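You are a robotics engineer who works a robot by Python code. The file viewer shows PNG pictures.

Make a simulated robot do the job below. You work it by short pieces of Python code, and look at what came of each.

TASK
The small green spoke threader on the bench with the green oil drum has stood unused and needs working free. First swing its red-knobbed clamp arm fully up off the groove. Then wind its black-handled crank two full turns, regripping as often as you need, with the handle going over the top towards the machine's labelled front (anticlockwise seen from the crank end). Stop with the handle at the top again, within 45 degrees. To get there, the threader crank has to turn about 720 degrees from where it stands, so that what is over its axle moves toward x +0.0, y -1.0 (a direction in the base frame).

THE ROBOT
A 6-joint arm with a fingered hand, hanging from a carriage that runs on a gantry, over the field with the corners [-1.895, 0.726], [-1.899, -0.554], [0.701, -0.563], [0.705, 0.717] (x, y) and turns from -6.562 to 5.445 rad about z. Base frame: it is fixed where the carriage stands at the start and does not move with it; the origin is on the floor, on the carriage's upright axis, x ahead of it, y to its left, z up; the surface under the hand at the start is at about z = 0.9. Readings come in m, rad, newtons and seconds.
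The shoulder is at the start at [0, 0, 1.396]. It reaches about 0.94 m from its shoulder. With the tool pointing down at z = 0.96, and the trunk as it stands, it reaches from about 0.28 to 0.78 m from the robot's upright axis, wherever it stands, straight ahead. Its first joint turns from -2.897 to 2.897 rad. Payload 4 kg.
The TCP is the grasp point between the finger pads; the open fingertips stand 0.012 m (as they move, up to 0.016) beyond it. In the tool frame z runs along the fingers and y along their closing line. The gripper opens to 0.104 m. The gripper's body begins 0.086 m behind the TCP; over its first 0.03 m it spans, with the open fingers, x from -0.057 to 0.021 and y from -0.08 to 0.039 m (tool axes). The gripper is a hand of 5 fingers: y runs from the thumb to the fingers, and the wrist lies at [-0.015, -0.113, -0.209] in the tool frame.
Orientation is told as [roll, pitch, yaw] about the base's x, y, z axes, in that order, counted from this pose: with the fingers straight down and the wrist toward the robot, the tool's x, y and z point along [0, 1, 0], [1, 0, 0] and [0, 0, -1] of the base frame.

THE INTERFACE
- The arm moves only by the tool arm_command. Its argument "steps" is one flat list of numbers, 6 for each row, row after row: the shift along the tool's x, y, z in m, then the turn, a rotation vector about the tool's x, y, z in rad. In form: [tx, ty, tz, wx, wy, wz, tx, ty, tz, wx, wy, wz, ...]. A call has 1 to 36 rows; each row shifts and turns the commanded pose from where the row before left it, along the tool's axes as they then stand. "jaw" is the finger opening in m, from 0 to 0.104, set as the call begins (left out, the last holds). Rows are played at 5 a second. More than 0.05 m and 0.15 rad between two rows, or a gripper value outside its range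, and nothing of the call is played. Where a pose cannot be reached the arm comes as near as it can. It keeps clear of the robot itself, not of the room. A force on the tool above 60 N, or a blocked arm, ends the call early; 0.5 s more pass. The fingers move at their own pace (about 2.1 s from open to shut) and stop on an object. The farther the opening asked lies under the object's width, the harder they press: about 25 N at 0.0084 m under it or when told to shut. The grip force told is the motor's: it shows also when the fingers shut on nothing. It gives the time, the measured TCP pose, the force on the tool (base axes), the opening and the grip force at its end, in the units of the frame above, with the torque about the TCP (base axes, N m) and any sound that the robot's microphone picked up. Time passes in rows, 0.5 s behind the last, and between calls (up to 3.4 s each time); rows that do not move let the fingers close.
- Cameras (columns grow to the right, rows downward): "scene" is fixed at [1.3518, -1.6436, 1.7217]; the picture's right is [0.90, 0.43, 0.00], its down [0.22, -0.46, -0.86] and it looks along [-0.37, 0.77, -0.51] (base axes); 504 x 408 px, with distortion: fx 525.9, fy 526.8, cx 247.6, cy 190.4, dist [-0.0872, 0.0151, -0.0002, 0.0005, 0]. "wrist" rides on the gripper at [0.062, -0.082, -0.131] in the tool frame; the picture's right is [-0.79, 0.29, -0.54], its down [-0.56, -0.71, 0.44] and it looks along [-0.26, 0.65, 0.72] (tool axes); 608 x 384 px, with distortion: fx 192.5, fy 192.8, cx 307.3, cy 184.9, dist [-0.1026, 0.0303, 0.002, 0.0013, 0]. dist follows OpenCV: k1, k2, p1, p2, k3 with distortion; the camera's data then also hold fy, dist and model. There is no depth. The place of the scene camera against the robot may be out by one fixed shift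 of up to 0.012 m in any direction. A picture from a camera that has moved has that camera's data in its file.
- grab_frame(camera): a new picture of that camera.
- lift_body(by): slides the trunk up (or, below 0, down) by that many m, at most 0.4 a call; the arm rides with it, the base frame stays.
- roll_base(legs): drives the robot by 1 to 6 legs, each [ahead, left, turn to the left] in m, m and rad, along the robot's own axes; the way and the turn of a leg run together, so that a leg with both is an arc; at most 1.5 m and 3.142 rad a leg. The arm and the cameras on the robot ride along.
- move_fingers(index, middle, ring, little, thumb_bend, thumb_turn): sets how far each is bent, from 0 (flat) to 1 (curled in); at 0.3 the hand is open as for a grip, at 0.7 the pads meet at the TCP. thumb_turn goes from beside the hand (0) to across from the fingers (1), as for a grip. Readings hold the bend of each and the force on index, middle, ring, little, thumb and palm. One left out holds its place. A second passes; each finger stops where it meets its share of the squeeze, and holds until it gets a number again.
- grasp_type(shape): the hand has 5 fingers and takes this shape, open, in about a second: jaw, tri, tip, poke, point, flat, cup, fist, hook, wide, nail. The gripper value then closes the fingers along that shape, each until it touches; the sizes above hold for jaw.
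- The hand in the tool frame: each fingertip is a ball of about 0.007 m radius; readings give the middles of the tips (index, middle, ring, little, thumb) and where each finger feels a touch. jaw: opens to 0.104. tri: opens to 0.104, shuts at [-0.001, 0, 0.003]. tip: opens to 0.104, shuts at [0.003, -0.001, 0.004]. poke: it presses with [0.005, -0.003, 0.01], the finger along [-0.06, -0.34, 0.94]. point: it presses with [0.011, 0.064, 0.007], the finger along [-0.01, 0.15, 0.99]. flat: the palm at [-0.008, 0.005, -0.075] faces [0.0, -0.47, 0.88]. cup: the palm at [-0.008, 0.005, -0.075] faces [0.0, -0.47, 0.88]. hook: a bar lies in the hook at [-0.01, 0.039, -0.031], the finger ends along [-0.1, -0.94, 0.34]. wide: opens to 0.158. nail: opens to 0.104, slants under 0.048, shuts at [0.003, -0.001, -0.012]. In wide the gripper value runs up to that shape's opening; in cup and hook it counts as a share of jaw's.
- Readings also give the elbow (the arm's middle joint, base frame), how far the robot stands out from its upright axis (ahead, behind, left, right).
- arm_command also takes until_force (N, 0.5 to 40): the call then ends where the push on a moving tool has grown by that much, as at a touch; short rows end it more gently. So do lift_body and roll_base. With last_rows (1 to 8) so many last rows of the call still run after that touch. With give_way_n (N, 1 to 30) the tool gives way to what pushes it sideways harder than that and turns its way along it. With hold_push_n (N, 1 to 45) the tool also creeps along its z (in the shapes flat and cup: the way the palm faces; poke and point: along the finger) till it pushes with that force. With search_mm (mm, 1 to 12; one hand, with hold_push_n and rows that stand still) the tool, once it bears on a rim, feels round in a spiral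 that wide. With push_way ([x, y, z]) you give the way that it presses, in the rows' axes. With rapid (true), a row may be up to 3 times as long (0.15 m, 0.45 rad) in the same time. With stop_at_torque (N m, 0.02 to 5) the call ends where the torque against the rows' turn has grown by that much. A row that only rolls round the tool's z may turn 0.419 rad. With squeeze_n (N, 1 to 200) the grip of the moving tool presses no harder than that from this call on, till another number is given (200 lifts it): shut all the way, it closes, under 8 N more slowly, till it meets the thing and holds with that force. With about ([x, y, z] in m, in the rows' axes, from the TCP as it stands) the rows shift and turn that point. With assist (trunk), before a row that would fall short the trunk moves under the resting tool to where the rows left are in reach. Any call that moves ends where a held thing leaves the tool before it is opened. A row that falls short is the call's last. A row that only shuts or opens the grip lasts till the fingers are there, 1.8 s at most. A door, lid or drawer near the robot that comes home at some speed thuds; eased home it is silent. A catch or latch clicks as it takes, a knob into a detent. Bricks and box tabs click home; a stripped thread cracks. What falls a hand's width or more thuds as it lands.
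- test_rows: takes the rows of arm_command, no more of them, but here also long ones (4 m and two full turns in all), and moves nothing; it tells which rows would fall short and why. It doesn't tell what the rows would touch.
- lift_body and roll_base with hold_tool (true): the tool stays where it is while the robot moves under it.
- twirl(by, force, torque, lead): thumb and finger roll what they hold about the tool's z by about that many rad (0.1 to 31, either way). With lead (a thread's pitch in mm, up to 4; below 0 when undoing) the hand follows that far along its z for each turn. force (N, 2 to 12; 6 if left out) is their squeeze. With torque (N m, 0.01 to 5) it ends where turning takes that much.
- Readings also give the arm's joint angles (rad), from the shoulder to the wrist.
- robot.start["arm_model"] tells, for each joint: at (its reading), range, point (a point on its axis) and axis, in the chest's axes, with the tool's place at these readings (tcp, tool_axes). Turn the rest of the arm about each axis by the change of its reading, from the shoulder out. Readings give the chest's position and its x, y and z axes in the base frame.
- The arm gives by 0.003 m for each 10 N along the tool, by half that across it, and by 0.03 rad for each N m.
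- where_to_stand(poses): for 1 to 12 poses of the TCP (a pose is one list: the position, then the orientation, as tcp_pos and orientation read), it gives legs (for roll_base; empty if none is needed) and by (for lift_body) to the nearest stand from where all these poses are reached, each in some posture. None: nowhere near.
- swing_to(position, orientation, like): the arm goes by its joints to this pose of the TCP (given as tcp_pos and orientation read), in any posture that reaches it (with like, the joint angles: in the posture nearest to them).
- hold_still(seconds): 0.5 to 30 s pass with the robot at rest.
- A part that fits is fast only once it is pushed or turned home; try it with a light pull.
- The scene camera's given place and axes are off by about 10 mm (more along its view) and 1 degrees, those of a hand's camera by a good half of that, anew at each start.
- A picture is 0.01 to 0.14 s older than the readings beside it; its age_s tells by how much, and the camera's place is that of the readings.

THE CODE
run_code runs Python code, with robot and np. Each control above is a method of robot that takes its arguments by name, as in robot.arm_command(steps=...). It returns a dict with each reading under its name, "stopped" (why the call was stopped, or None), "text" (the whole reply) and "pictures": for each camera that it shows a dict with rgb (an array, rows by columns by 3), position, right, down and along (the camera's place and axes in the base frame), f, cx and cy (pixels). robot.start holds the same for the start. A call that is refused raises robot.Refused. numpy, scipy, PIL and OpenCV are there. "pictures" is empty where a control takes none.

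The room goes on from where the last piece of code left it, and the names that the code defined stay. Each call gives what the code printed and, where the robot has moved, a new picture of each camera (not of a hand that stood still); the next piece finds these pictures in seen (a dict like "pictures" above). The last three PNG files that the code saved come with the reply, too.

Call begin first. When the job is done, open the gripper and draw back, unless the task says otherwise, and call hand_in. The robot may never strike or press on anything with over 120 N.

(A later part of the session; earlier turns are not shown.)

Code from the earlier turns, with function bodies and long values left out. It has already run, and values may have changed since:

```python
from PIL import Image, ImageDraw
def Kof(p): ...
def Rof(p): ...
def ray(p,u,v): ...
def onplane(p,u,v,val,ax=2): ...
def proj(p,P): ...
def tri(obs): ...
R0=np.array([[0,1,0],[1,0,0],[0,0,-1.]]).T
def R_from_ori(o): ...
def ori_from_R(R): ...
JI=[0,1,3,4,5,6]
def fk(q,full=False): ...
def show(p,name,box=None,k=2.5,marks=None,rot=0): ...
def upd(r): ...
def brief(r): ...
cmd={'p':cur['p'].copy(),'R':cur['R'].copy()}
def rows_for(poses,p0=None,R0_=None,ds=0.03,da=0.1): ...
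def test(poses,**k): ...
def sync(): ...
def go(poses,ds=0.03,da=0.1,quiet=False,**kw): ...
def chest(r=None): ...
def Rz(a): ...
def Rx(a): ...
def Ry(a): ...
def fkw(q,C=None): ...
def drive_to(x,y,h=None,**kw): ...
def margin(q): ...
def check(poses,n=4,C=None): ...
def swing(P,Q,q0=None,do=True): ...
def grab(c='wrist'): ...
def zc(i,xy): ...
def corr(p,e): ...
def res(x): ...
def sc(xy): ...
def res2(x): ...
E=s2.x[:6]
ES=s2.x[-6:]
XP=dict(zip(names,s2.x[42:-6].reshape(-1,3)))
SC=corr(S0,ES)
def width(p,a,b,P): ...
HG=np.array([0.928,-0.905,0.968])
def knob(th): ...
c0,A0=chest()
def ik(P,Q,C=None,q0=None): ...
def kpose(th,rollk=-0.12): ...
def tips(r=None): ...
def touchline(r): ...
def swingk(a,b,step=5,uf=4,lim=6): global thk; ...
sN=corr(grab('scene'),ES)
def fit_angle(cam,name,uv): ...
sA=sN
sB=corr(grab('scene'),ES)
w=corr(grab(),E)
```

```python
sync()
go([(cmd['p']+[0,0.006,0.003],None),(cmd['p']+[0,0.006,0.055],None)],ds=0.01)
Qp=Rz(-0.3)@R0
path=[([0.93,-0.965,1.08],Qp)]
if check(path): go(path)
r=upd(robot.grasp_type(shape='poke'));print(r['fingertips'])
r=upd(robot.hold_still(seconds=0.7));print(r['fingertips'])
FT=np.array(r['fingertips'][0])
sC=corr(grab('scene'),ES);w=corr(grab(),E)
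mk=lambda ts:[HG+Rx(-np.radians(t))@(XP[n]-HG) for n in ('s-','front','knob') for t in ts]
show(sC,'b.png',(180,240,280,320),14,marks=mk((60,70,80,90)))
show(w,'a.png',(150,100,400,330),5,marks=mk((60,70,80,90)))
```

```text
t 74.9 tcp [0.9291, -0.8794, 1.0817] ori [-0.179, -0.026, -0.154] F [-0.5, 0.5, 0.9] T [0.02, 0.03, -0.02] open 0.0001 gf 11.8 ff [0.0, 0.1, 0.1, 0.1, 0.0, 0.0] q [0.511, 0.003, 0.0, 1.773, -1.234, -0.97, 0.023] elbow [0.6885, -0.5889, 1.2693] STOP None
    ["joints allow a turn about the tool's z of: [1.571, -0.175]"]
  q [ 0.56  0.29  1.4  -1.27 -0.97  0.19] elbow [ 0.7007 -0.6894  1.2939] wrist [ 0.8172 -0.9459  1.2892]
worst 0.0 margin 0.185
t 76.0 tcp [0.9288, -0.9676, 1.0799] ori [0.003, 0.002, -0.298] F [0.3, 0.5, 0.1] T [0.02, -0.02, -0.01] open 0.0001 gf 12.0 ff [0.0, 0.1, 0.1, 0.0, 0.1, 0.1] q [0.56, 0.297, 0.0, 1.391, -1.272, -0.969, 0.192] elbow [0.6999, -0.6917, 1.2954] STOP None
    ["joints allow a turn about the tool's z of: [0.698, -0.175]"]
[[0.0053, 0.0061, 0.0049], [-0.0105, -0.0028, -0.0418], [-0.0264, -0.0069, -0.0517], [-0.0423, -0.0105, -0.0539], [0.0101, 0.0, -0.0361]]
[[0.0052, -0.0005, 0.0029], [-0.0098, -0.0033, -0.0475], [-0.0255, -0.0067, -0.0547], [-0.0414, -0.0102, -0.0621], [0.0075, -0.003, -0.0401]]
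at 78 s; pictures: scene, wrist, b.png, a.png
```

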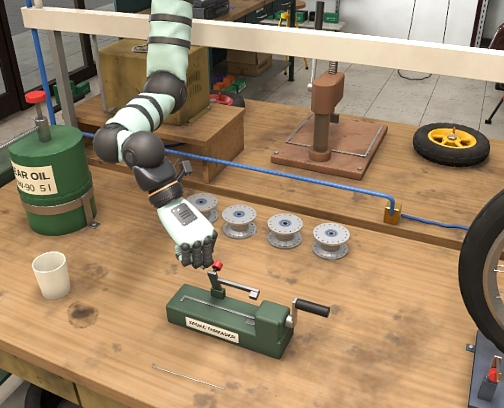

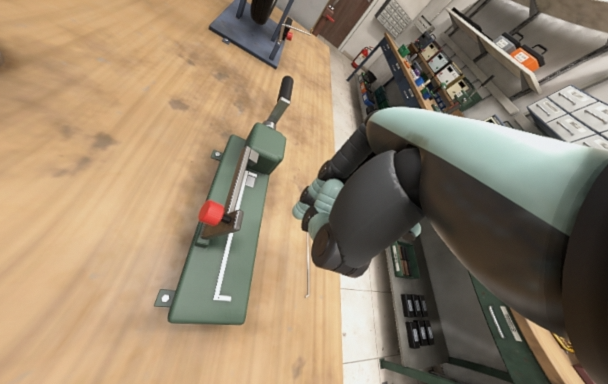

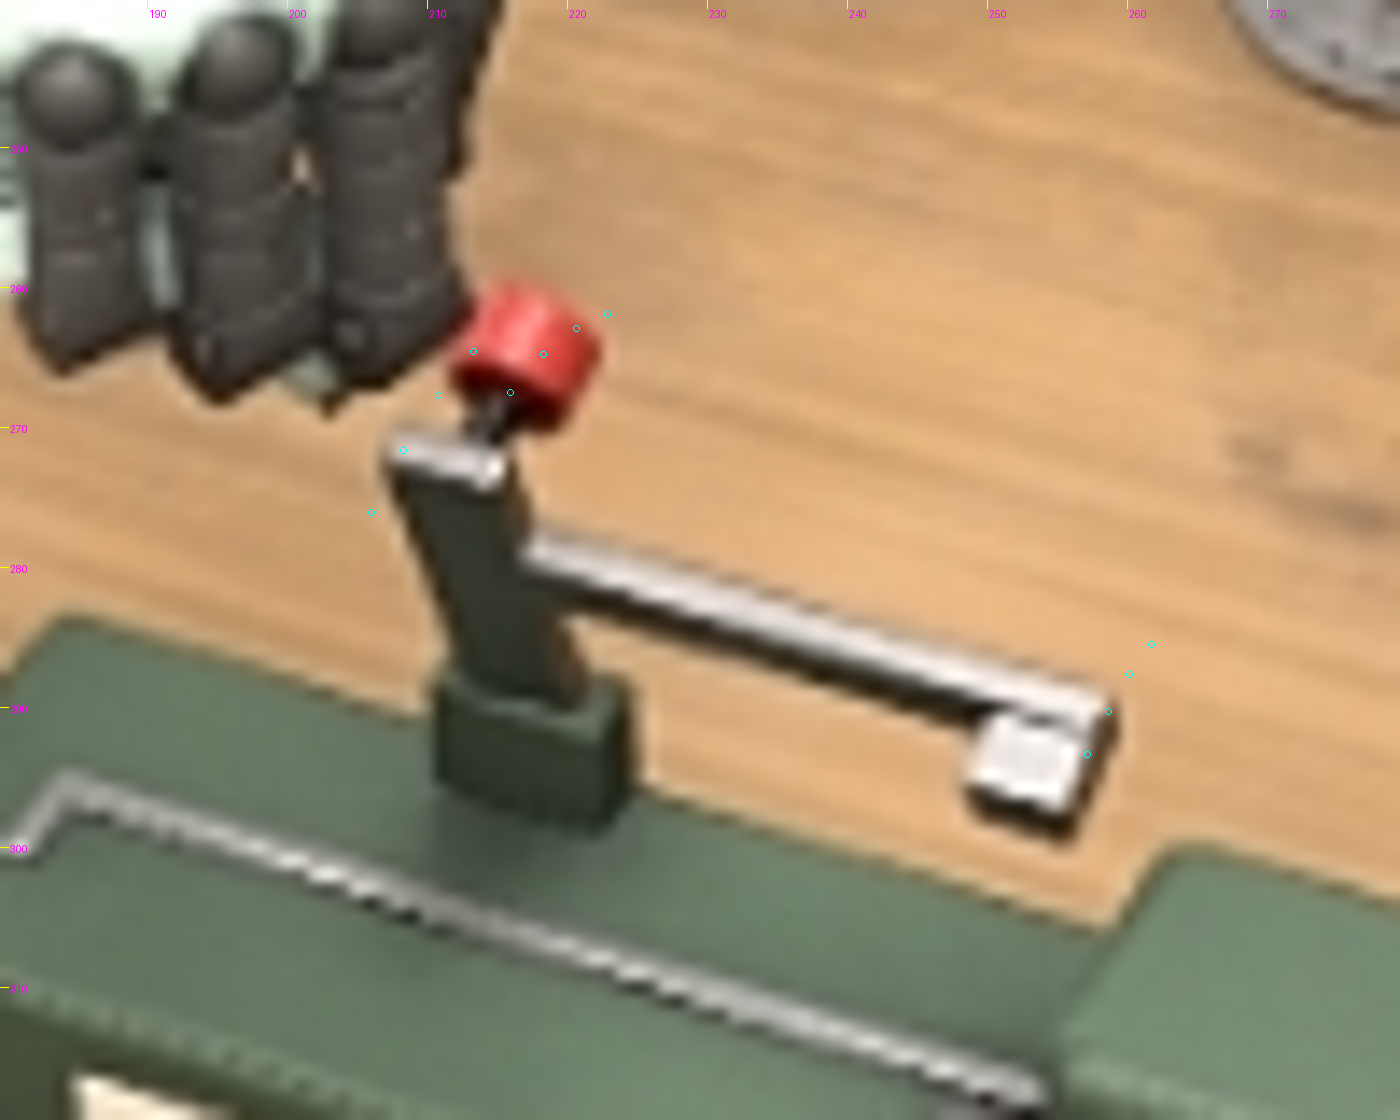

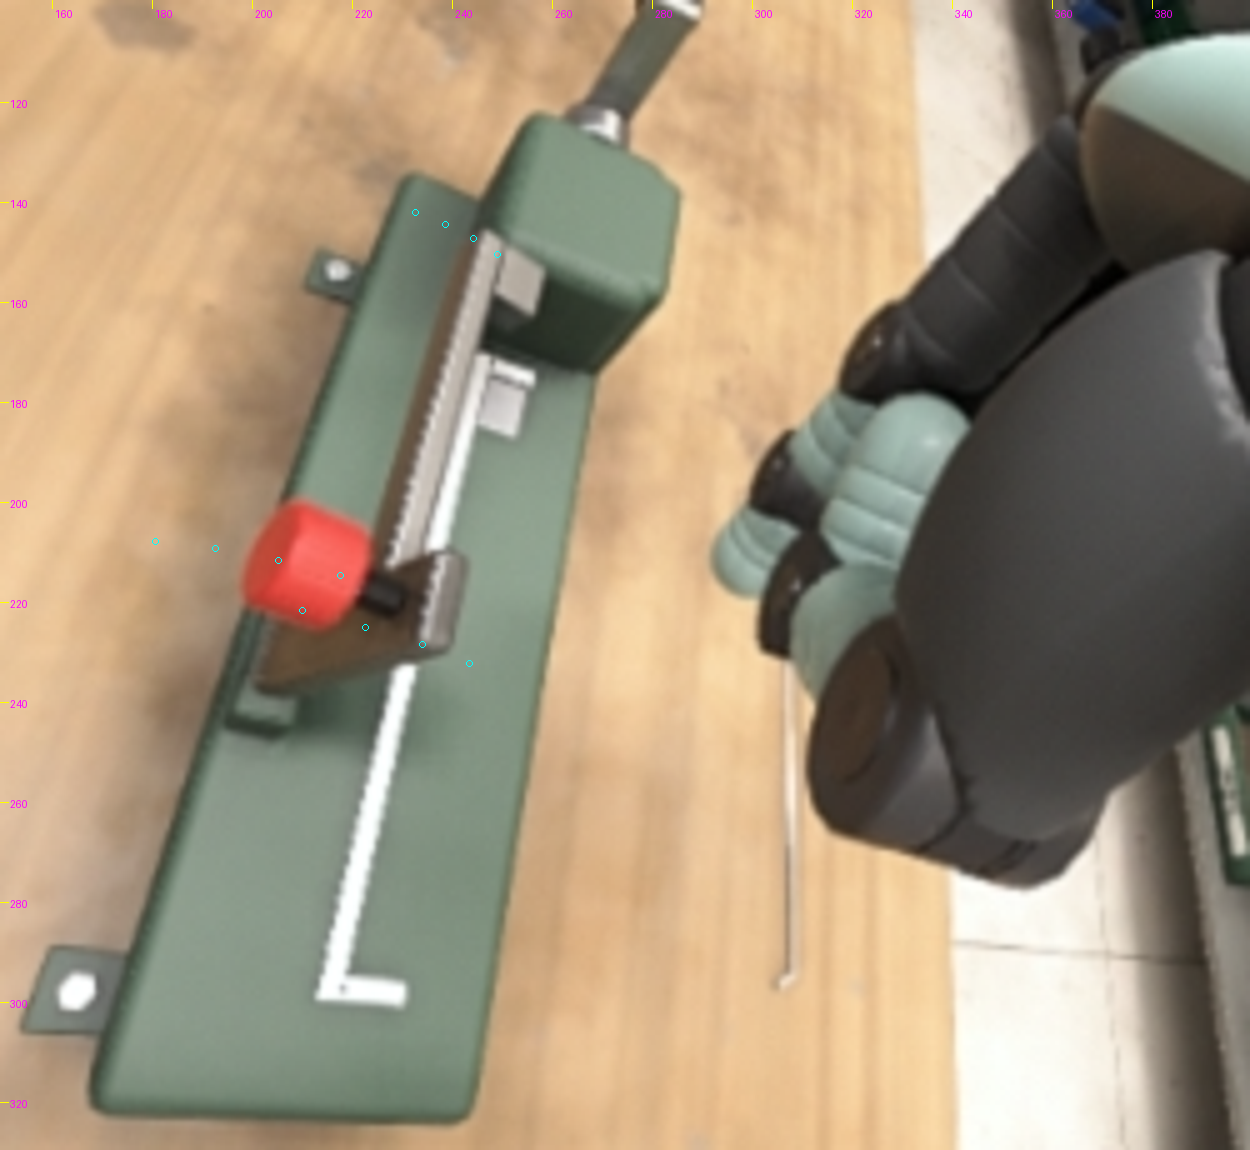

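```python
def fp(x,y,z): return np.array([x,y,z])-Qp@FT
go([(fp(0.927,-0.95,1.05),Qp),(fp(0.927,-0.945,1.018),Qp)],ds=0.01,until_force=3)
for y in (-0.935,-0.931,-0.927,-0.923,-0.919,-0.915):
    r=go([(fp(0.927,y,1.018),Qp)]*3,ds=0.001,until_force=5,quiet=True)
    print(y,tips()[0],r['wrist_force'],r['finger forces'],touchline(r),r['stopped'])
    if r['stopped'] or np.linalg.norm(r['wrist_force'])>5: break
sC=corr(grab('scene'),ES);w=corr(grab(),E)
show(sC,'b.png',(180,240,280,320),14,marks=mk((60,70,80,90)))
show(w,'a.png',(150,100,400,330),5,marks=mk((60,70,80,90)))
```

```text
t 81.1 tcp [0.9247, -0.9515, 1.0215] ori [0.001, 0.0, -0.299] F [-0.5, -0.1, 0.3] T [0.0, -0.03, 0.01] open 0.0001 gf 0.0 ff [0.1, 0.0, 0.1, 0.0, 0.0, 0.0] q [0.548, 0.218, 0.0, 1.293, -1.037, -0.897, -0.084] elbow [0.699, -0.6655, 1.2848] STOP None
    ["joints allow a turn about the tool's z of: [2.094, -0.873]"]
-0.935 [ 0.9279 -0.9352  1.0181] [0.3, 0.1, -0.4] [0.0, 0.0, 0.0, 0.1, 0.0, 0.1] [] None
-0.931 [ 0.9264 -0.9318  1.0186] [0.8, -1.0, 1.3] [1.3, 0.0, 0.0, 0.0, 0.0, 0.0] ['touch: [[0.0116, 0.0035, -0.0096], -, -, -, -]'] None
-0.927 [ 0.9259 -0.931   1.0183] [-1.8, -5.6, 1.9] [4.6, 0.0, 0.0, 0.1, 0.0, 0.0] ['touch: [[0.0112, 0.0037, -0.0095], -, -, -, -]'] None
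at 87 s; pictures: scene, wrist, b.png, a.png
```

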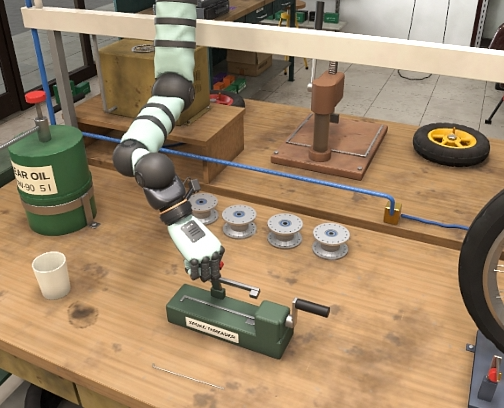

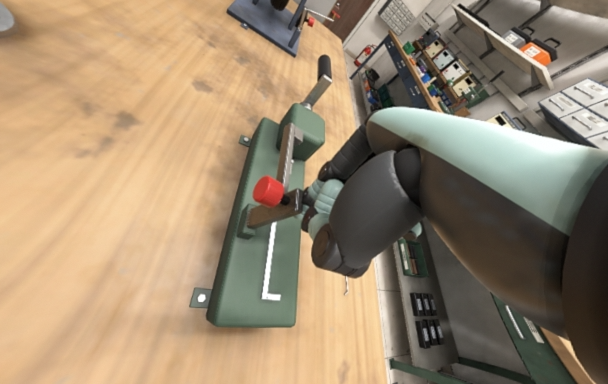

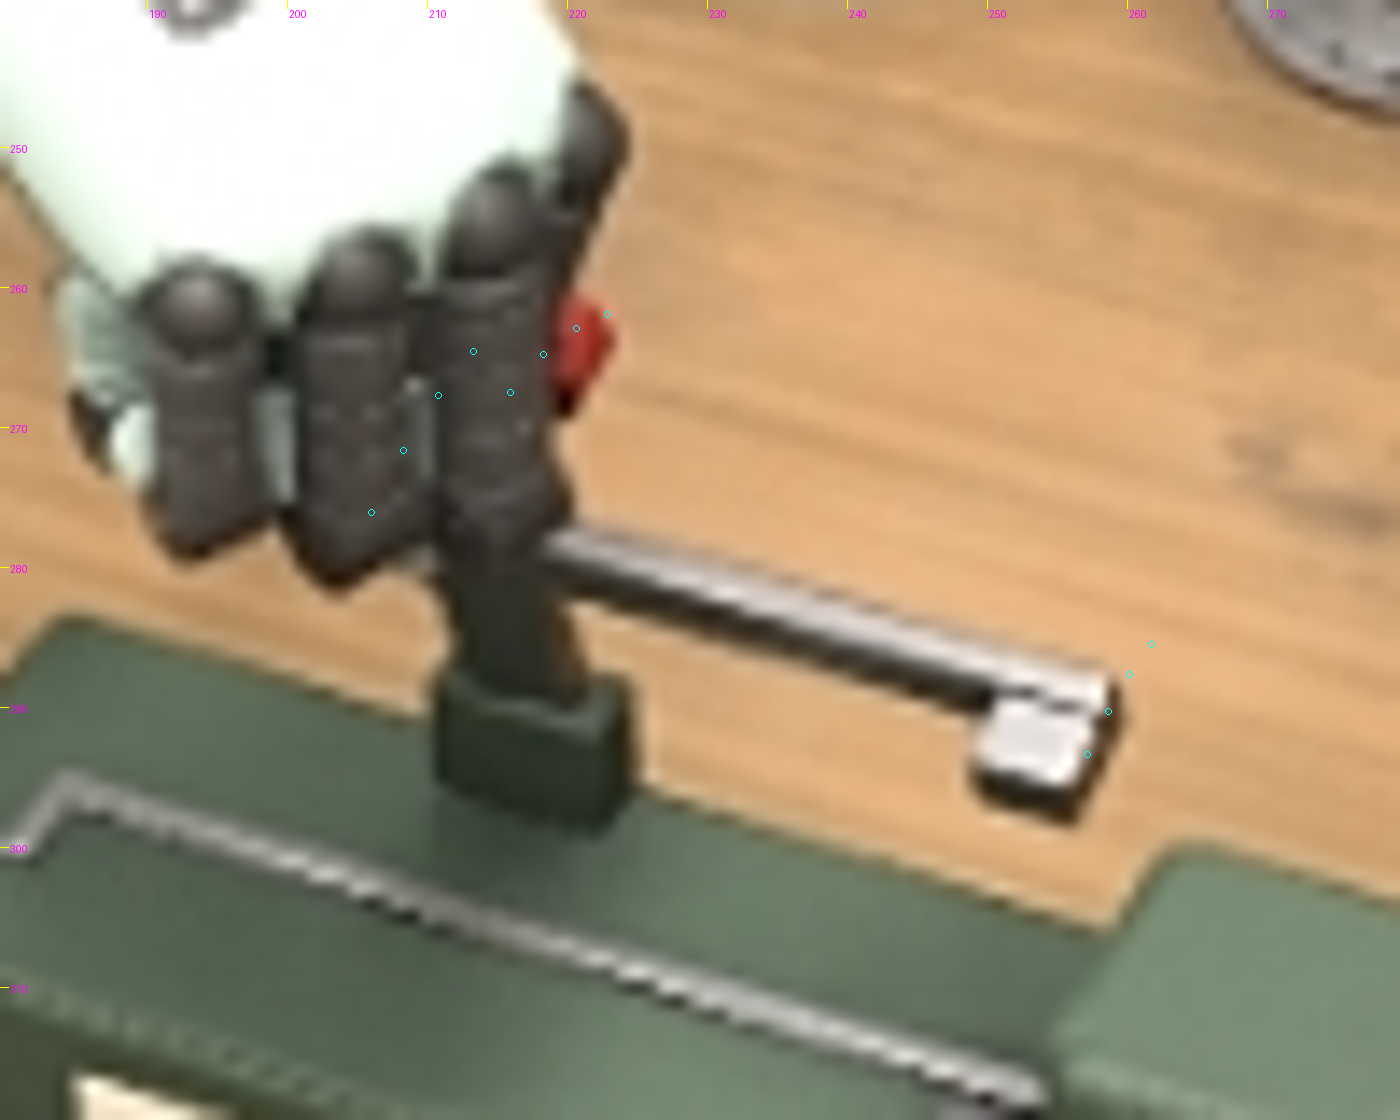

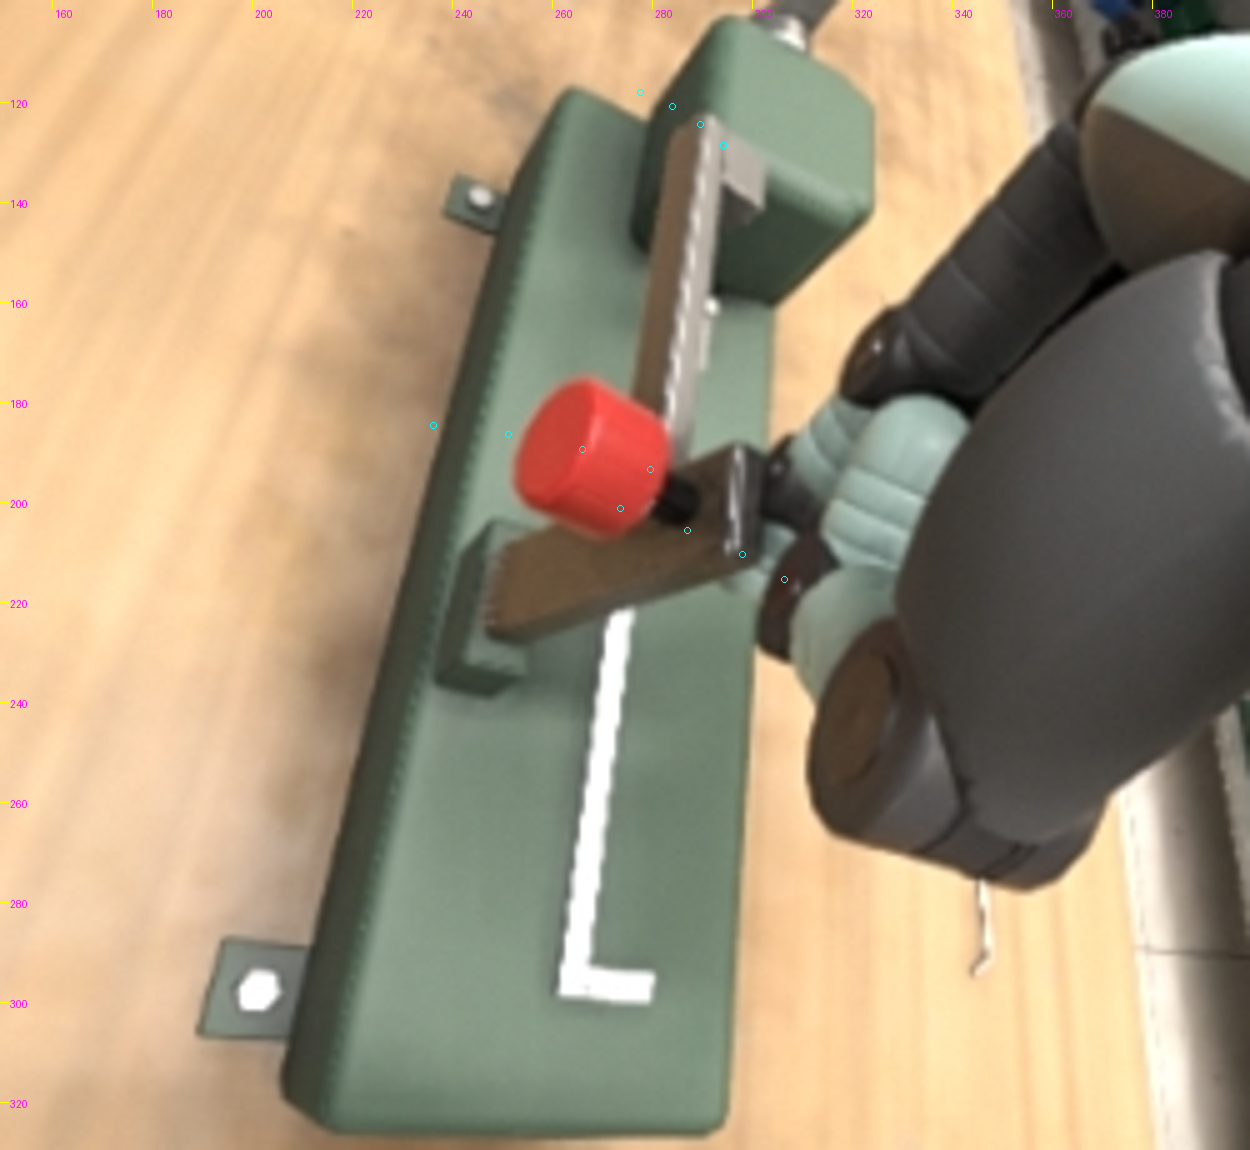

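```python
imgs=[sC]
r=go([(fp(0.927,-0.925,1.018),Qp)]*4,ds=0.001,until_force=6,quiet=True)
print(tips()[0],r['wrist_force'],r['finger forces'],r['stopped'])
imgs.append(grab('scene'))
go([(fp(0.927,-0.95,1.018),Qp)],ds=0.003)
go([(fp(0.927,-0.965,1.078),Qp)],ds=0.015)
robot.hold_still(seconds=2)
imgs.append(grab('scene'));w=corr(grab(),E)
im=Image.new('RGB',(1500,750))
for i,p in enumerate([sA,sB]+imgs):
    im.paste(Image.fromarray(p['rgb']).crop((235,278,275,308)).resize((500,375),Image.BICUBIC),(500*(i%3),375*(i//3)))
im.save('b.png')
def com(p):
    a=p['rgb'][280:302,246:263].astype(float);m=np.clip(a[...,2]-165,0,None);ys,xs=np.mgrid[:m.shape[0],:m.shape[1]];return (xs*m).sum()/m.sum()+246,(ys*m).sum()/m.sum()+280
print([np.round(com(p),2) for p in [sA,sB]+imgs])
show(w,'a.png',(150,100,400,330),5,marks=mk((60,70,80,90)))
```

```text
[ 0.9258 -0.9305  1.0187] [-0.9, -4.8, 2.8] [6.0, 0.0, 0.0, 0.1, 0.0, 0.0] None
t 90.0 tcp [0.9267, -0.9549, 1.0204] ori [-0.001, 0.001, -0.299] F [-0.3, 0.0, 0.7] T [0.02, -0.02, -0.03] open 0.0001 gf 0.0 ff [0.0, 0.0, 0.0, 0.0, 0.1, 0.0] q [0.548, 0.232, 0.0, 1.271, -1.026, -0.892, -0.098] elbow [0.7009, -0.6681, 1.2851] STOP None
    ["joints allow a turn about the tool's z of: [2.443, -0.873]"]
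t 91.4 tcp [0.9266, -0.97, 1.081] ori [-0.003, 0.001, -0.3] F [0.3, 0.3, -0.3] T [-0.03, 0.01, 0.01] open 0.0001 gf 0.1 ff [0.1, 0.1, 0.1, 0.0, 0.0, 0.0] q [0.572, 0.3, 0.0, 1.386, -1.274, -0.967, 0.182] elbow [0.698, -0.6919, 1.296] STOP None
    ["joints allow a turn about the tool's z of: [0.698, -0.175]"]
[array([253.12, 290.41]), array([252.6 , 291.62]), array([253.28, 290.63]), array([253.29, 290.62]), array([253.25, 290.58])]
at 93 s; pictures: scene, wrist, b.png, a.png
```

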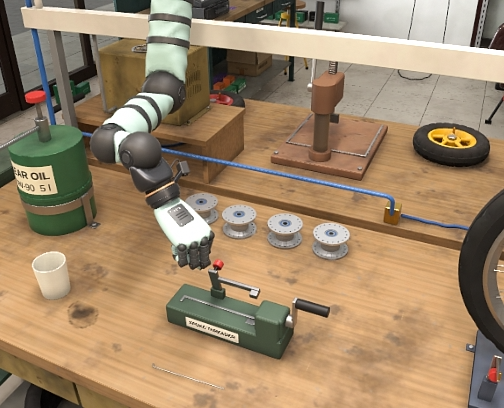

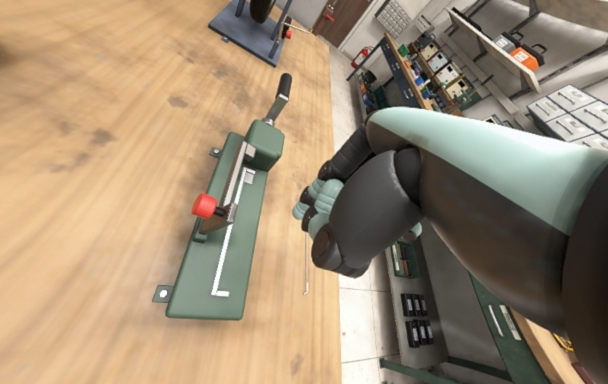

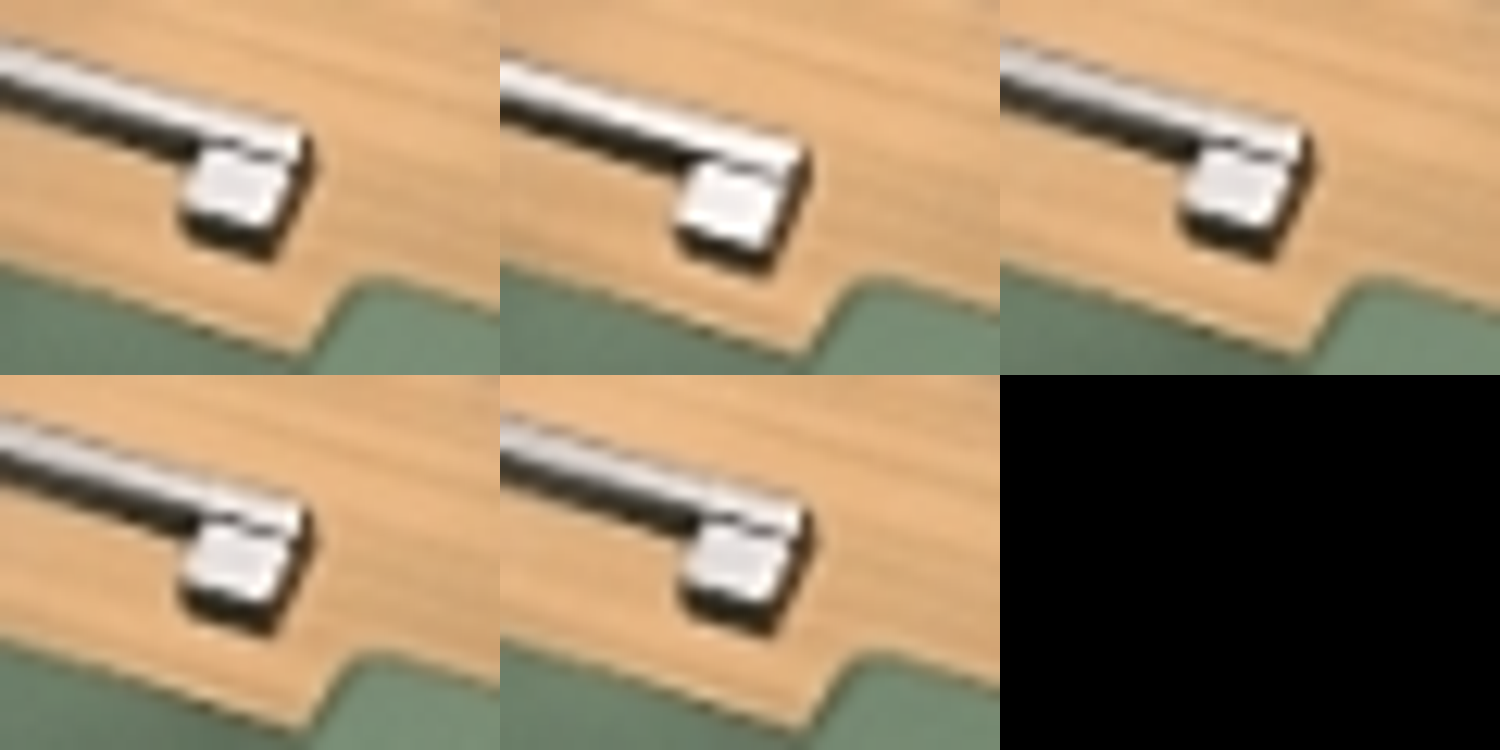

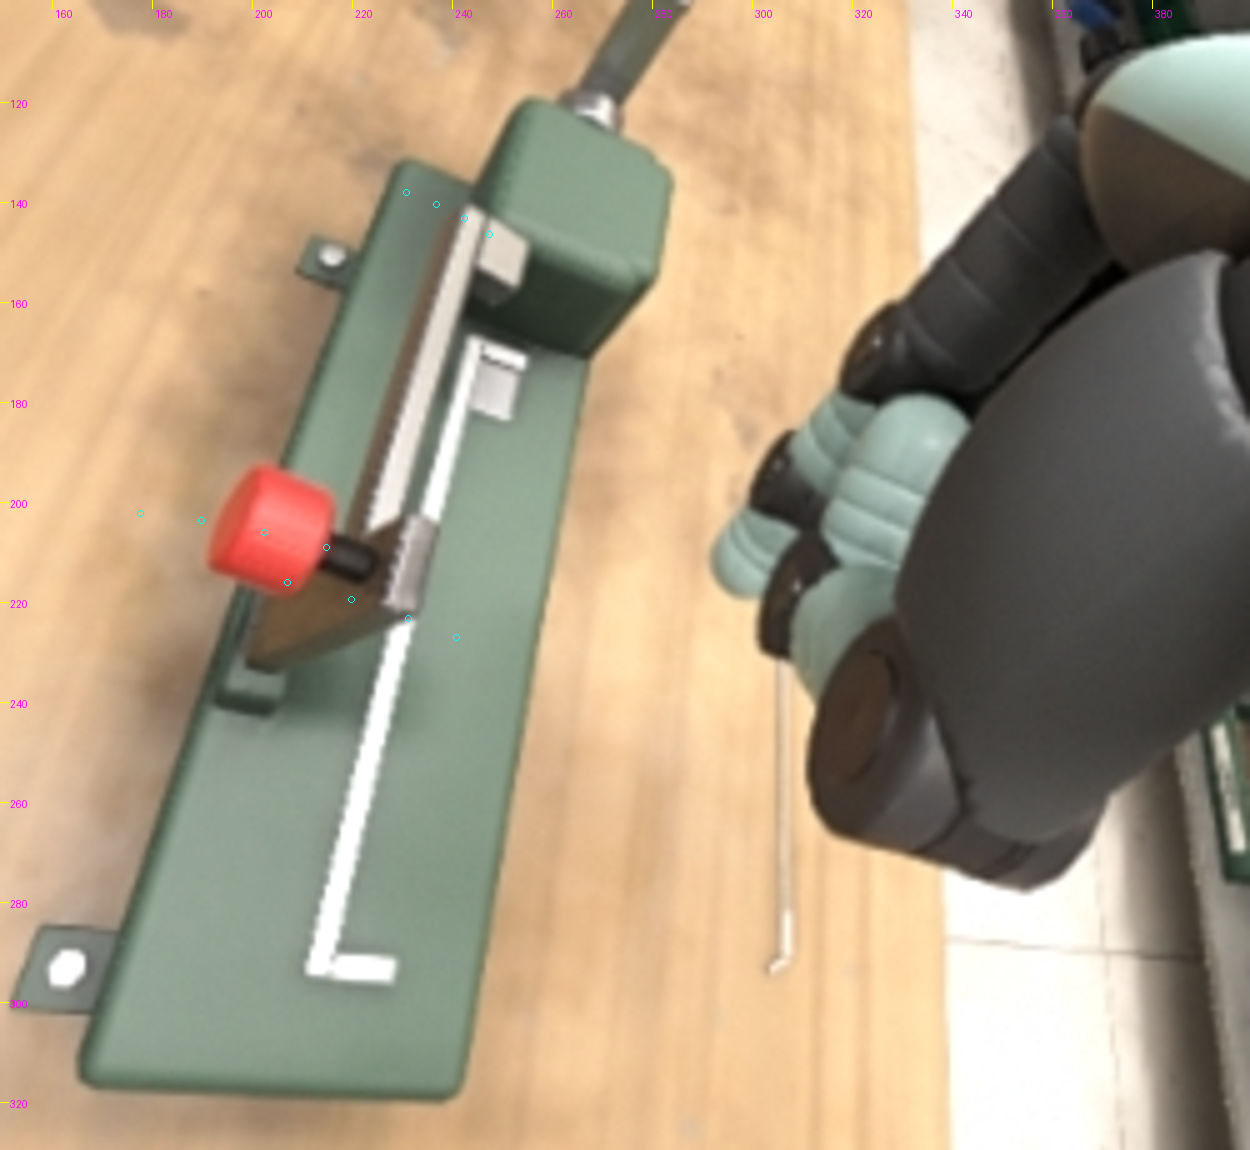

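```python
CC=np.array([1.155,-0.943,0.9855]);CR=0.0505
def hpos(th,x=None):
    P=CC+CR*np.array([0,-np.sin(np.radians(th)),np.cos(np.radians(th))])
    if x is not None: P[0]=x
    return P
def scan(Q,C,q0,x,ths=(0,60,120,180,240,300)):
    worst=0;mm=9;qs=[];q=q0
    for th in ths:
        q,e=ik(hpos(th,x)-Q@np.array([0,0,0.0]),Q,C,q);worst=max(worst,e);mm=min(mm,margin(q));qs.append(q[JI])
    qs=np.array(qs);return worst,mm,qs.min(0),qs.max(0)
import time
t0=time.time()
for zs in (1.56,1.51):
    C=(np.array([0.698,-0.555,zs]),A0)
    for roll in (-30,-45,-60):
        for lean in (0,-10,-20):
            Q=Ry(np.radians(lean))@Rx(np.radians(roll))@Rz(np.pi/2)@R0
            w,m,lo,hi=scan(Q,C,[-0.3,0.7,0,0.7,0.8,-0.6,-2.8],1.158)
            print(zs,'+90 roll',roll,'lean',lean,round(w,3),round(m,2),np.round(lo,2),np.round(hi,2))
    for roll in (-10,0,15):
        for lean in (5,0,-10):
            Q=Ry(np.radians(lean))@Rx(np.radians(roll))@Rz(-np.pi/2)@R0
            w,m,lo,hi=scan(Q,C,[-0.3,0.7,0,0.7,0.8,-0.6,0],1.162)
            print(zs,'-90 roll',roll,'lean',lean,round(w,3),round(m,2),np.round(lo,2),np.round(hi,2))
print(time.time()-t0)
```

```text
1.56 +90 roll -30 lean 0 0.021 0.13 [-0.27  0.76  0.17 -0.97 -1.65 -2.7 ] [-0.09  1.04  0.81  0.53 -1.12 -1.34]
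1.56 +90 roll -30 lean -10 0.032 0.0 [-0.28  0.65  0.16 -1.2  -1.69 -3.  ] [ 0.01  0.95  1.02  0.84 -1.02 -1.18]
1.56 +90 roll -30 lean -20 0.054 0.0 [-0.28  0.55  0.36 -1.26 -1.71 -3.  ] [ 0.08  0.84  1.19  0.86 -0.98 -1.18]
1.56 +90 roll -45 lean 0 0.002 0.0 [-0.45  0.6   0.2   0.21 -1.42 -3.  ] [-0.23  0.92  0.89  1.   -1.02 -2.38]
1.56 +90 roll -45 lean -10 0.0 0.51 [-0.34  0.44  0.75 -0.02 -1.5  -2.44] [-0.16  0.64  1.26  0.37 -1.16 -2.22]
1.56 +90 roll -45 lean -20 0.0 0.66 [-0.2   0.34  0.91 -0.68 -1.35 -2.04] [-0.05  0.54  1.37 -0.24 -1.06 -1.63]
1.56 +90 roll -60 lean 0 0.006 0.0 [-0.56  0.58  0.37  0.57 -1.14 -3.  ] [-0.35  0.79  0.91  1.13 -0.88 -2.51]
1.56 +90 roll -60 lean -10 0.0 0.11 [-0.52  0.42  0.8   0.45 -1.2  -2.89] [-0.31  0.57  1.18  0.94 -0.93 -2.45]
1.56 +90 roll -60 lean -20 0.0 0.45 [-0.45  0.29  1.    0.23 -1.18 -2.55] [-0.24  0.44  1.38  0.59 -0.88 -2.29]
1.56 -90 roll -10 lean 5 0.004 0.12 [-0.61  0.58  0.15  0.85 -0.73 -0.03] [-0.41  0.85  0.88  1.3  -0.45  0.55]
1.56 -90 roll -10 lean 0 0.0 0.21 [-0.59  0.51  0.47  0.87 -0.75  0.01] [-0.4   0.69  1.01  1.26 -0.52  0.49]
1.56 -90 roll -10 lean -10 0.0 0.33 [-0.57  0.38  0.79  0.78 -0.77  0.15] [-0.37  0.52  1.21  1.13 -0.55  0.54]
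1.56 -90 roll 0 lean 5 0.002 0.01 [-0.54  0.63  0.05  0.75 -0.91 -0.09] [-0.35  0.9   0.87  1.28 -0.56  0.58]
1.56 -90 roll 0 lean 0 0.0 0.23 [-0.53  0.54  0.55  0.78 -0.94 -0.05] [-0.34  0.71  1.02  1.24 -0.73  0.42]
1.56 -90 roll 0 lean -10 0.0 0.4 [-0.49  0.39  0.86  0.65 -0.98  0.11] [-0.29  0.53  1.25  1.07 -0.75  0.51]
1.56 -90 roll 15 lean 5 0.008 0.11 [-0.44  0.69  0.15  0.53 -1.16 -0.07] [-0.24  0.95  0.78  1.19 -0.82  0.55]
1.56 -90 roll 15 lean 0 0.0 0.32 [-0.42  0.59  0.39  0.52 -1.2  -0.05] [-0.22  0.83  0.95  1.15 -0.92  0.48]
1.56 -90 roll 15 lean -10 0.0 0.59 [-0.36  0.43  0.8   0.35 -1.26  0.17] [-0.16  0.61  1.23  0.88 -0.99  0.6 ]
1.51 +90 roll -30 lean 0 0.017 0.09 [-0.23  0.78  0.17 -1.37 -1.8  -2.63] [-0.09  1.03  0.93  0.45 -1.25 -0.95]
1.51 +90 roll -30 lean -10 0.034 0.0 [-0.25  0.71  0.44 -1.47 -1.8  -3.  ] [ 0.    0.9   1.08  0.83 -1.24 -0.91]
1.51 +90 roll -30 lean -20 0.055 0.0 [-0.25  0.6   0.62 -1.47 -1.81 -3.  ] [ 0.08  0.79  1.27  0.86 -1.13 -0.95]
1.51 +90 roll -45 lean 0 0.028 0.0 [-0.45  0.65  0.6   0.5  -1.44 -3.  ] [-0.26  0.91  0.89  1.09 -1.33 -2.63]
1.51 +90 roll -45 lean -10 0.012 0.0 [-0.34  0.44  0.99 -0.29 -1.63 -3.  ] [-0.14  0.6   1.4   0.91 -1.35 -1.88]
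1.51 +90 roll -45 lean -20 0.014 0.09 [-0.31  0.35  1.09 -1.09 -1.58 -2.91] [-0.01  0.57  1.41  0.83 -1.22 -1.2 ]
1.51 +90 roll -60 lean 0 0.032 0.0 [-0.58  0.6   0.64  0.81 -1.14 -3.  ] [-0.38  0.84  0.9   1.25 -1.07 -2.77]
1.51 +90 roll -60 lean -10 0.019 0.0 [-0.53  0.44  1.    0.63 -1.25 -3.  ] [-0.33  0.57  1.28  1.14 -1.09 -2.63]
1.51 +90 roll -60 lean -20 0.0 0.15 [-0.49  0.3   1.19  0.31 -1.29 -2.85] [-0.25  0.43  1.48  0.9  -1.04 -2.39]
1.51 -90 roll -10 lean 5 0.0 0.01 [-0.61  0.58  0.64  1.05 -0.77 -0.26] [-0.43  0.7   1.03  1.46 -0.65  0.21]
1.51 -90 roll -10 lean 0 0.0 0.04 [-0.6   0.51  0.81  1.02 -0.79 -0.21] [-0.42  0.62  1.15  1.42 -0.67  0.23]
1.51 -90 roll -10 lean -10 0.0 0.17 [-0.58  0.38  1.03  0.9  -0.83 -0.06] [-0.38  0.49  1.34  1.3  -0.68  0.35]
1.51 -90 roll 0 lean 5 0.003 0.0 [-0.54  0.63  0.62  0.99 -0.94 -0.33] [-0.37  0.76  0.99  1.47 -0.83  0.17]
1.51 -90 roll 0 lean 0 0.0 0.01 [-0.53  0.55  0.8   0.96 -0.98 -0.3 ] [-0.35  0.68  1.13  1.45 -0.86  0.19]
1.51 -90 roll 0 lean -10 0.0 0.17 [-0.5   0.4   1.06  0.79 -1.03 -0.14] [-0.31  0.54  1.35  1.3  -0.88  0.33]
1.51 -90 roll 15 lean 5 0.001 0.0 [-0.44  0.72  0.43  0.78 -1.19 -0.34] [-0.27  0.89  0.83  1.47 -1.04  0.24]
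1.51 -90 roll 15 lean 0 0.0 0.0 [-0.43  0.63  0.69  0.76 -1.23 -0.36] [-0.25  0.8   1.    1.47 -1.11  0.23]
1.51 -90 roll 15 lean -10 0.0 0.19 [-0.39  0.45  1.    0.51 -1.32 -0.21] [-0.18  0.62  1.28  1.28 -1.15  0.44]
5.941348552703857
at 93 s; pictures: none, as the robot has not moved
```

```python
Qc=Rx(np.radians(8))@Rz(-np.pi/2)@R0
path=[([0.98,-0.99,1.12],Rz(-0.8)@R0),([1.14,-0.96,1.18],Ry(-0.15)@Qc)]
if check(path):
    go(path)
    drive_to(0.696,-0.554)
    r=upd(robot.lift_body(by=-0.08));sync();brief(r);print(r['chest position'])
    r=upd(robot.grasp_type(shape='tri'));r=upd(robot.hold_still(seconds=1));print(r['fingertips'],r['bend'])
```

```text
q [ 0.29  0.21  1.63 -0.55 -1.17  0.23] elbow [ 0.7251 -0.6519  1.2833] wrist [ 0.8902 -0.9191  1.3292]
  q [-0.32  0.63  1.21  1.25 -1.19 -0.23] elbow [ 0.8961 -0.6758  1.3625] wrist [ 1.0918 -0.8768  1.3982]
worst 0.0 margin 0.212
t 96.4 tcp [1.1411, -0.9591, 1.178] ori [0.152, 0.142, -1.551] F [-0.3, -0.2, 0.0] T [0.02, -0.02, 0.0] open 0.0001 gf 0.1 ff [0.0, 0.0, 0.0, 0.0, 0.0, 0.0] q [-0.323, 0.63, 0.0, 1.203, 1.243, -1.192, -0.211] elbow [0.8952, -0.6734, 1.3647] STOP None
    ["joints allow a turn about the tool's z of: [0.698, -0.175]"]
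t 97.2 tcp [1.1578, -0.9664, 1.1782] ori [0.151, 0.141, -1.55] F [0.3, 0.4, 0.2] T [0.03, 0.01, -0.03] open 0.0001 gf 0.0 ff [0.0, 0.0, 0.0, 0.1, 0.0, 0.0] q [-0.323, 0.63, 0.0, 1.203, 1.241, -1.192, -0.213] elbow [0.9128, -0.6786, 1.3627] STOP None
[0.6958, -0.5557, -0.853] [0.6973, -0.5524, 1.6453]
t 98.8 tcp [1.1589, -0.9646, 1.099] ori [0.153, 0.141, -1.55] F [-0.2, -0.4, 0.1] T [-0.01, -0.02, -0.01] open 0.0001 gf 0.0 ff [0.1, 0.1, 0.1, 0.0, 0.0, 0.0] q [-0.321, 0.628, 0.0, 1.203, 1.232, -1.192, -0.202] elbow [0.913, -0.6806, 1.2819] STOP None
[0.6964, -0.553, 1.5654]
[[0.0105, 0.0556, 0.0041], [-0.0107, 0.0594, 0.0041], [-0.0255, -0.0067, -0.0547], [-0.0414, -0.0102, -0.0621], [-0.0007, -0.0609, 0.0014]] [0.32, 0.3, 0.95, 0.96, 0.32, 0.98]
at 101 s; pictures: scene, wrist
```

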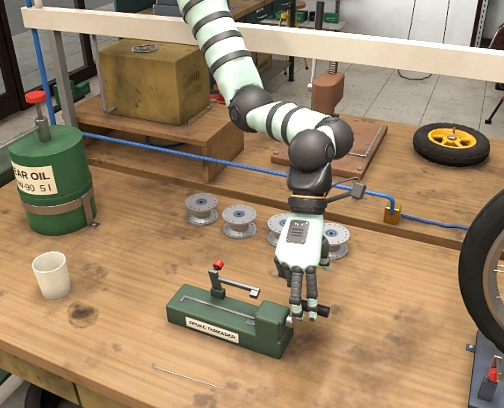

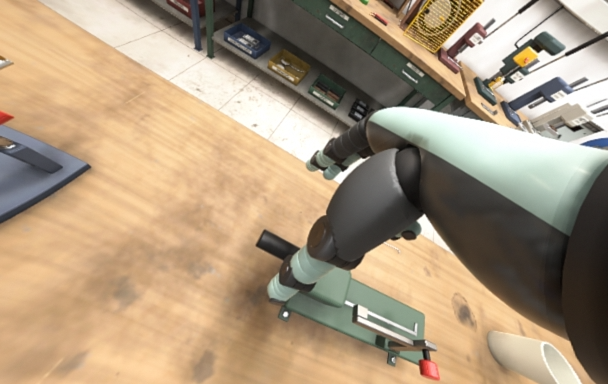

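```python
r=upd(robot.arm_command(steps=[0]*6*8,jaw=0.04));print(r['fingertips'],r['bend'],r['opening'])
r=upd(robot.move_fingers(ring=0,little=0));print(r['text'])
r=upd(robot.hold_still(seconds=1.5));print(r['fingertips'],r['bend'],r['opening'],r['shape'])
w=corr(grab(),E);sN=corr(grab('scene'),ES)
show(sN,'b.png',(220,190,380,370),6,marks=list(tips()))
show(w,'a.png',(200,100,480,384),4,marks=[XP['boltR'],XP['boltL'],[1.178,-0.943,1.036],[1.117,-0.943,1.036]])
```

```text
[[0.0081, 0.0269, 0.0037], [-0.0095, 0.0265, 0.0033], [-0.0255, -0.0067, -0.0547], [-0.0414, -0.0102, -0.0621], [-0.0008, -0.0279, 0.0033]] [0.55, 0.54, 0.95, 0.96, 0.54, 1.0] 0.0398
time: 105.2
tcp_pos: [1.1587, -0.9647, 1.0986]
orientation: [0.153, 0.141, -1.55]
wrist_force: [-0.6, -0.1, -1.2]
mean force: [0.01, 0.02, 0.05]
wrist_torque: [-0.01, 0.01, 0.0]
opening: 0.0408
gripper_force: 0.1
shape: fingers
bend: [0.55, 0.54, 0.87, 0.89, 0.54, 1.0]
finger forces: [0.0, 0.1, 0.1, 0.0, 0.0, 0.0]
fingertips: [[0.0081, 0.0269, 0.0037], [-0.0095, 0.0265, 0.0033], [-0.0262, -0.0042, -0.0422], [-0.0429, -0.008, -0.0519], [-0.0008, -0.0279, 0.0033]]
joint angles: [-0.321, 0.627, 0.0, 1.203, 1.23, -1.192, -0.201]
elbow: [0.913, -0.6806, 1.2819]
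trunk travel left (down, up): [-0.515, 0.083]
robot x, y, heading: [0.6957, -0.5557, -0.853]
stands out: [0.665, 0.095, 0.213, 0.122]
chest position: [0.6964, -0.553, 1.5654]
chest axes: [[0.6563, -0.7545, 0.0], [0.7545, 0.6563, 0.0], [0.0, 0.0, 1.0]]
[[0.0081, 0.0269, 0.0037], [-0.0095, 0.0265, 0.0033], [-0.0271, 0.0091, -0.0243], [-0.0442, 0.0034, -0.0361], [-0.0008, -0.0279, 0.0033]] [0.55, 0.54, 0.76, 0.79, 0.54, 1.0] 0.0408 fingers
at 107 s; pictures: scene, wrist, b.png, a.png
```

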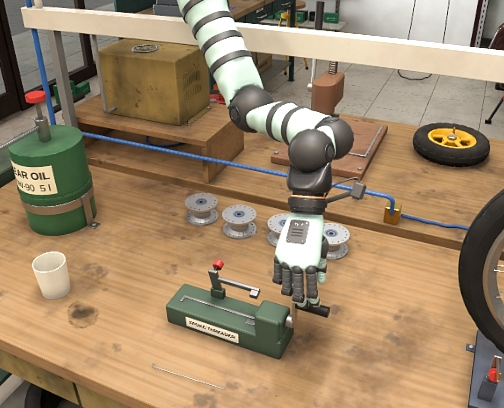

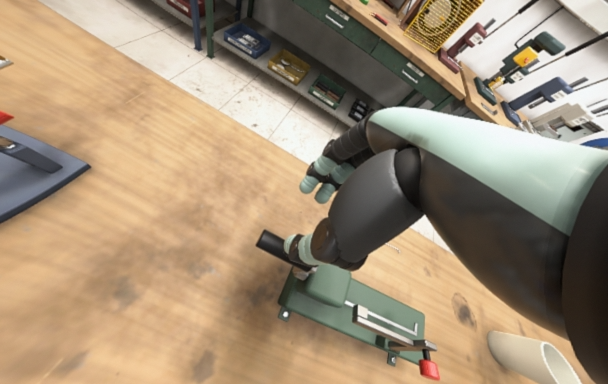

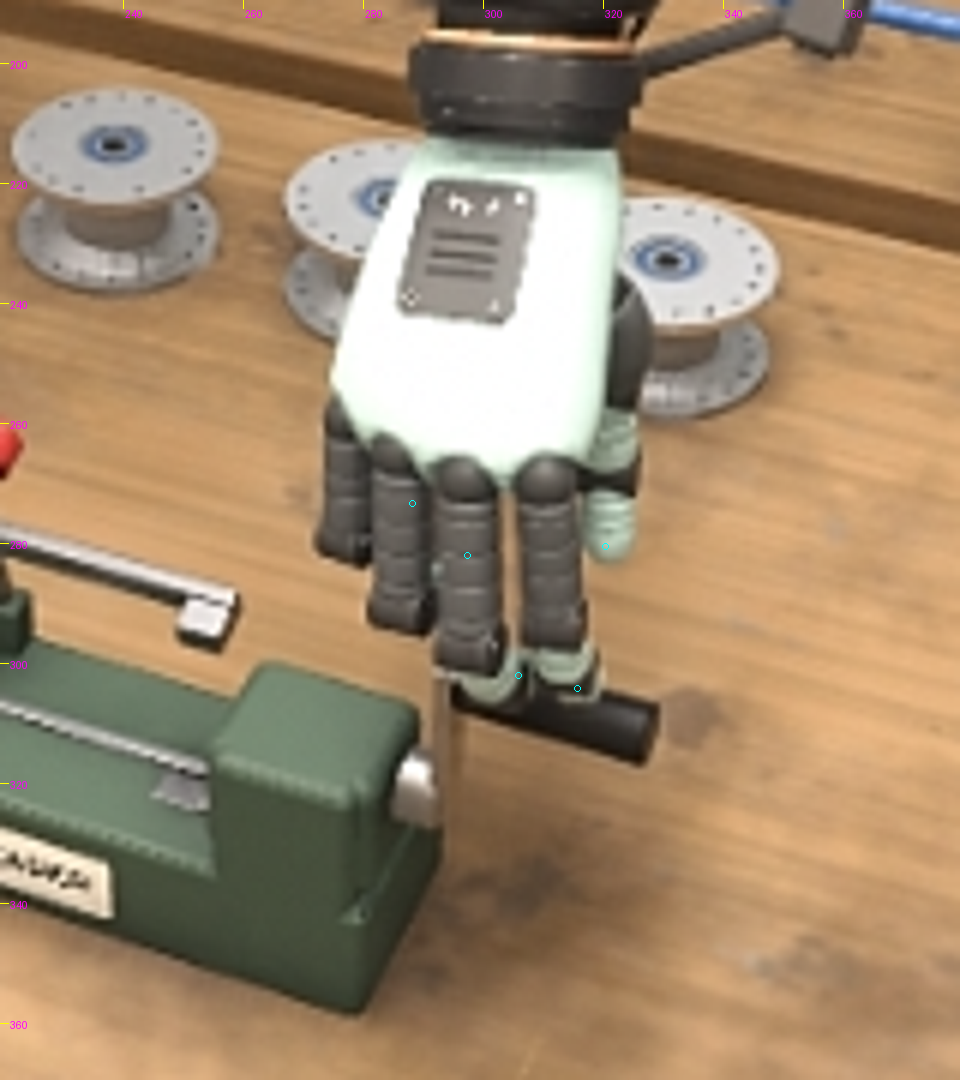

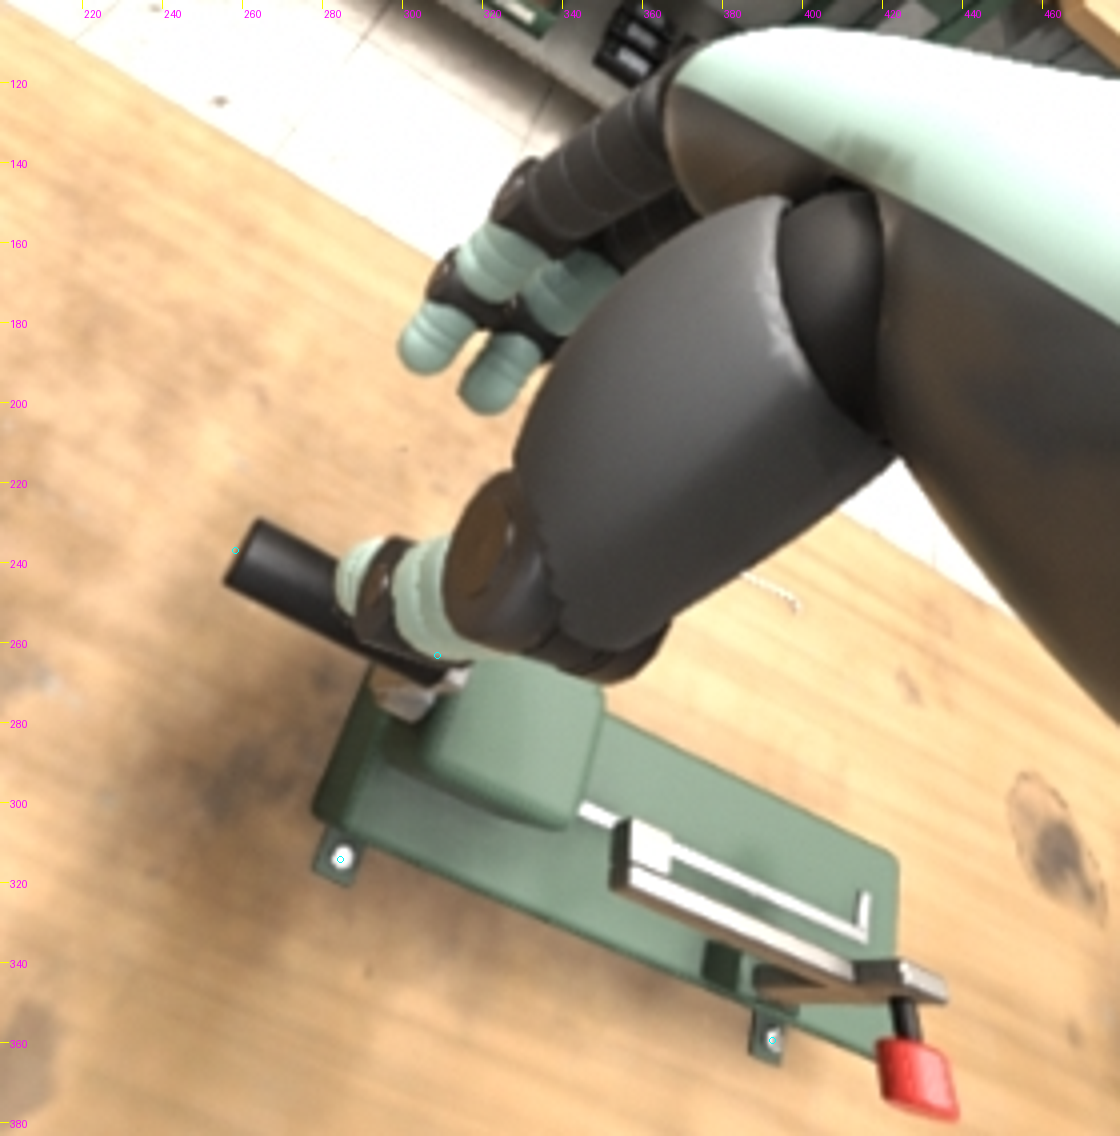

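```python
for i in range(4):
    r=upd(robot.hold_still(seconds=3));print(r['fingertips'],r['bend'],r['opening'],r['shape'])
    if r['bend'][2]<0.03: break
sN=corr(grab('scene'),ES)
show(sN,'b.png',(220,190,380,370),6,marks=list(tips()))
```

```text
[[0.0081, 0.0269, 0.0037], [-0.0095, 0.0265, 0.0033], [-0.0318, 0.0615, -0.0117], [-0.0524, 0.0463, -0.027], [-0.0008, -0.0279, 0.0033]] [0.55, 0.54, 0.3, 0.43, 0.51, 1.0] 0.0406 fingers
[[0.0081, 0.0269, 0.0037], [-0.0095, 0.0265, 0.0033], [-0.0338, 0.0828, -0.0139], [-0.0555, 0.0616, -0.0282], [-0.0008, -0.0279, 0.0033]] [0.55, 0.54, 0.13, 0.22, 0.49, 1.0] 0.0406 fingers
[[0.0081, 0.0269, 0.0037], [-0.0095, 0.0265, 0.0033], [-0.0348, 0.0975, -0.024], [-0.0591, 0.0749, -0.0367], [-0.0008, -0.0279, 0.0033]] [0.55, 0.54, 0.0, 0.0, 0.55, 1.0] 0.0403 fingers
at 116 s; pictures: scene, wrist, b.png
```

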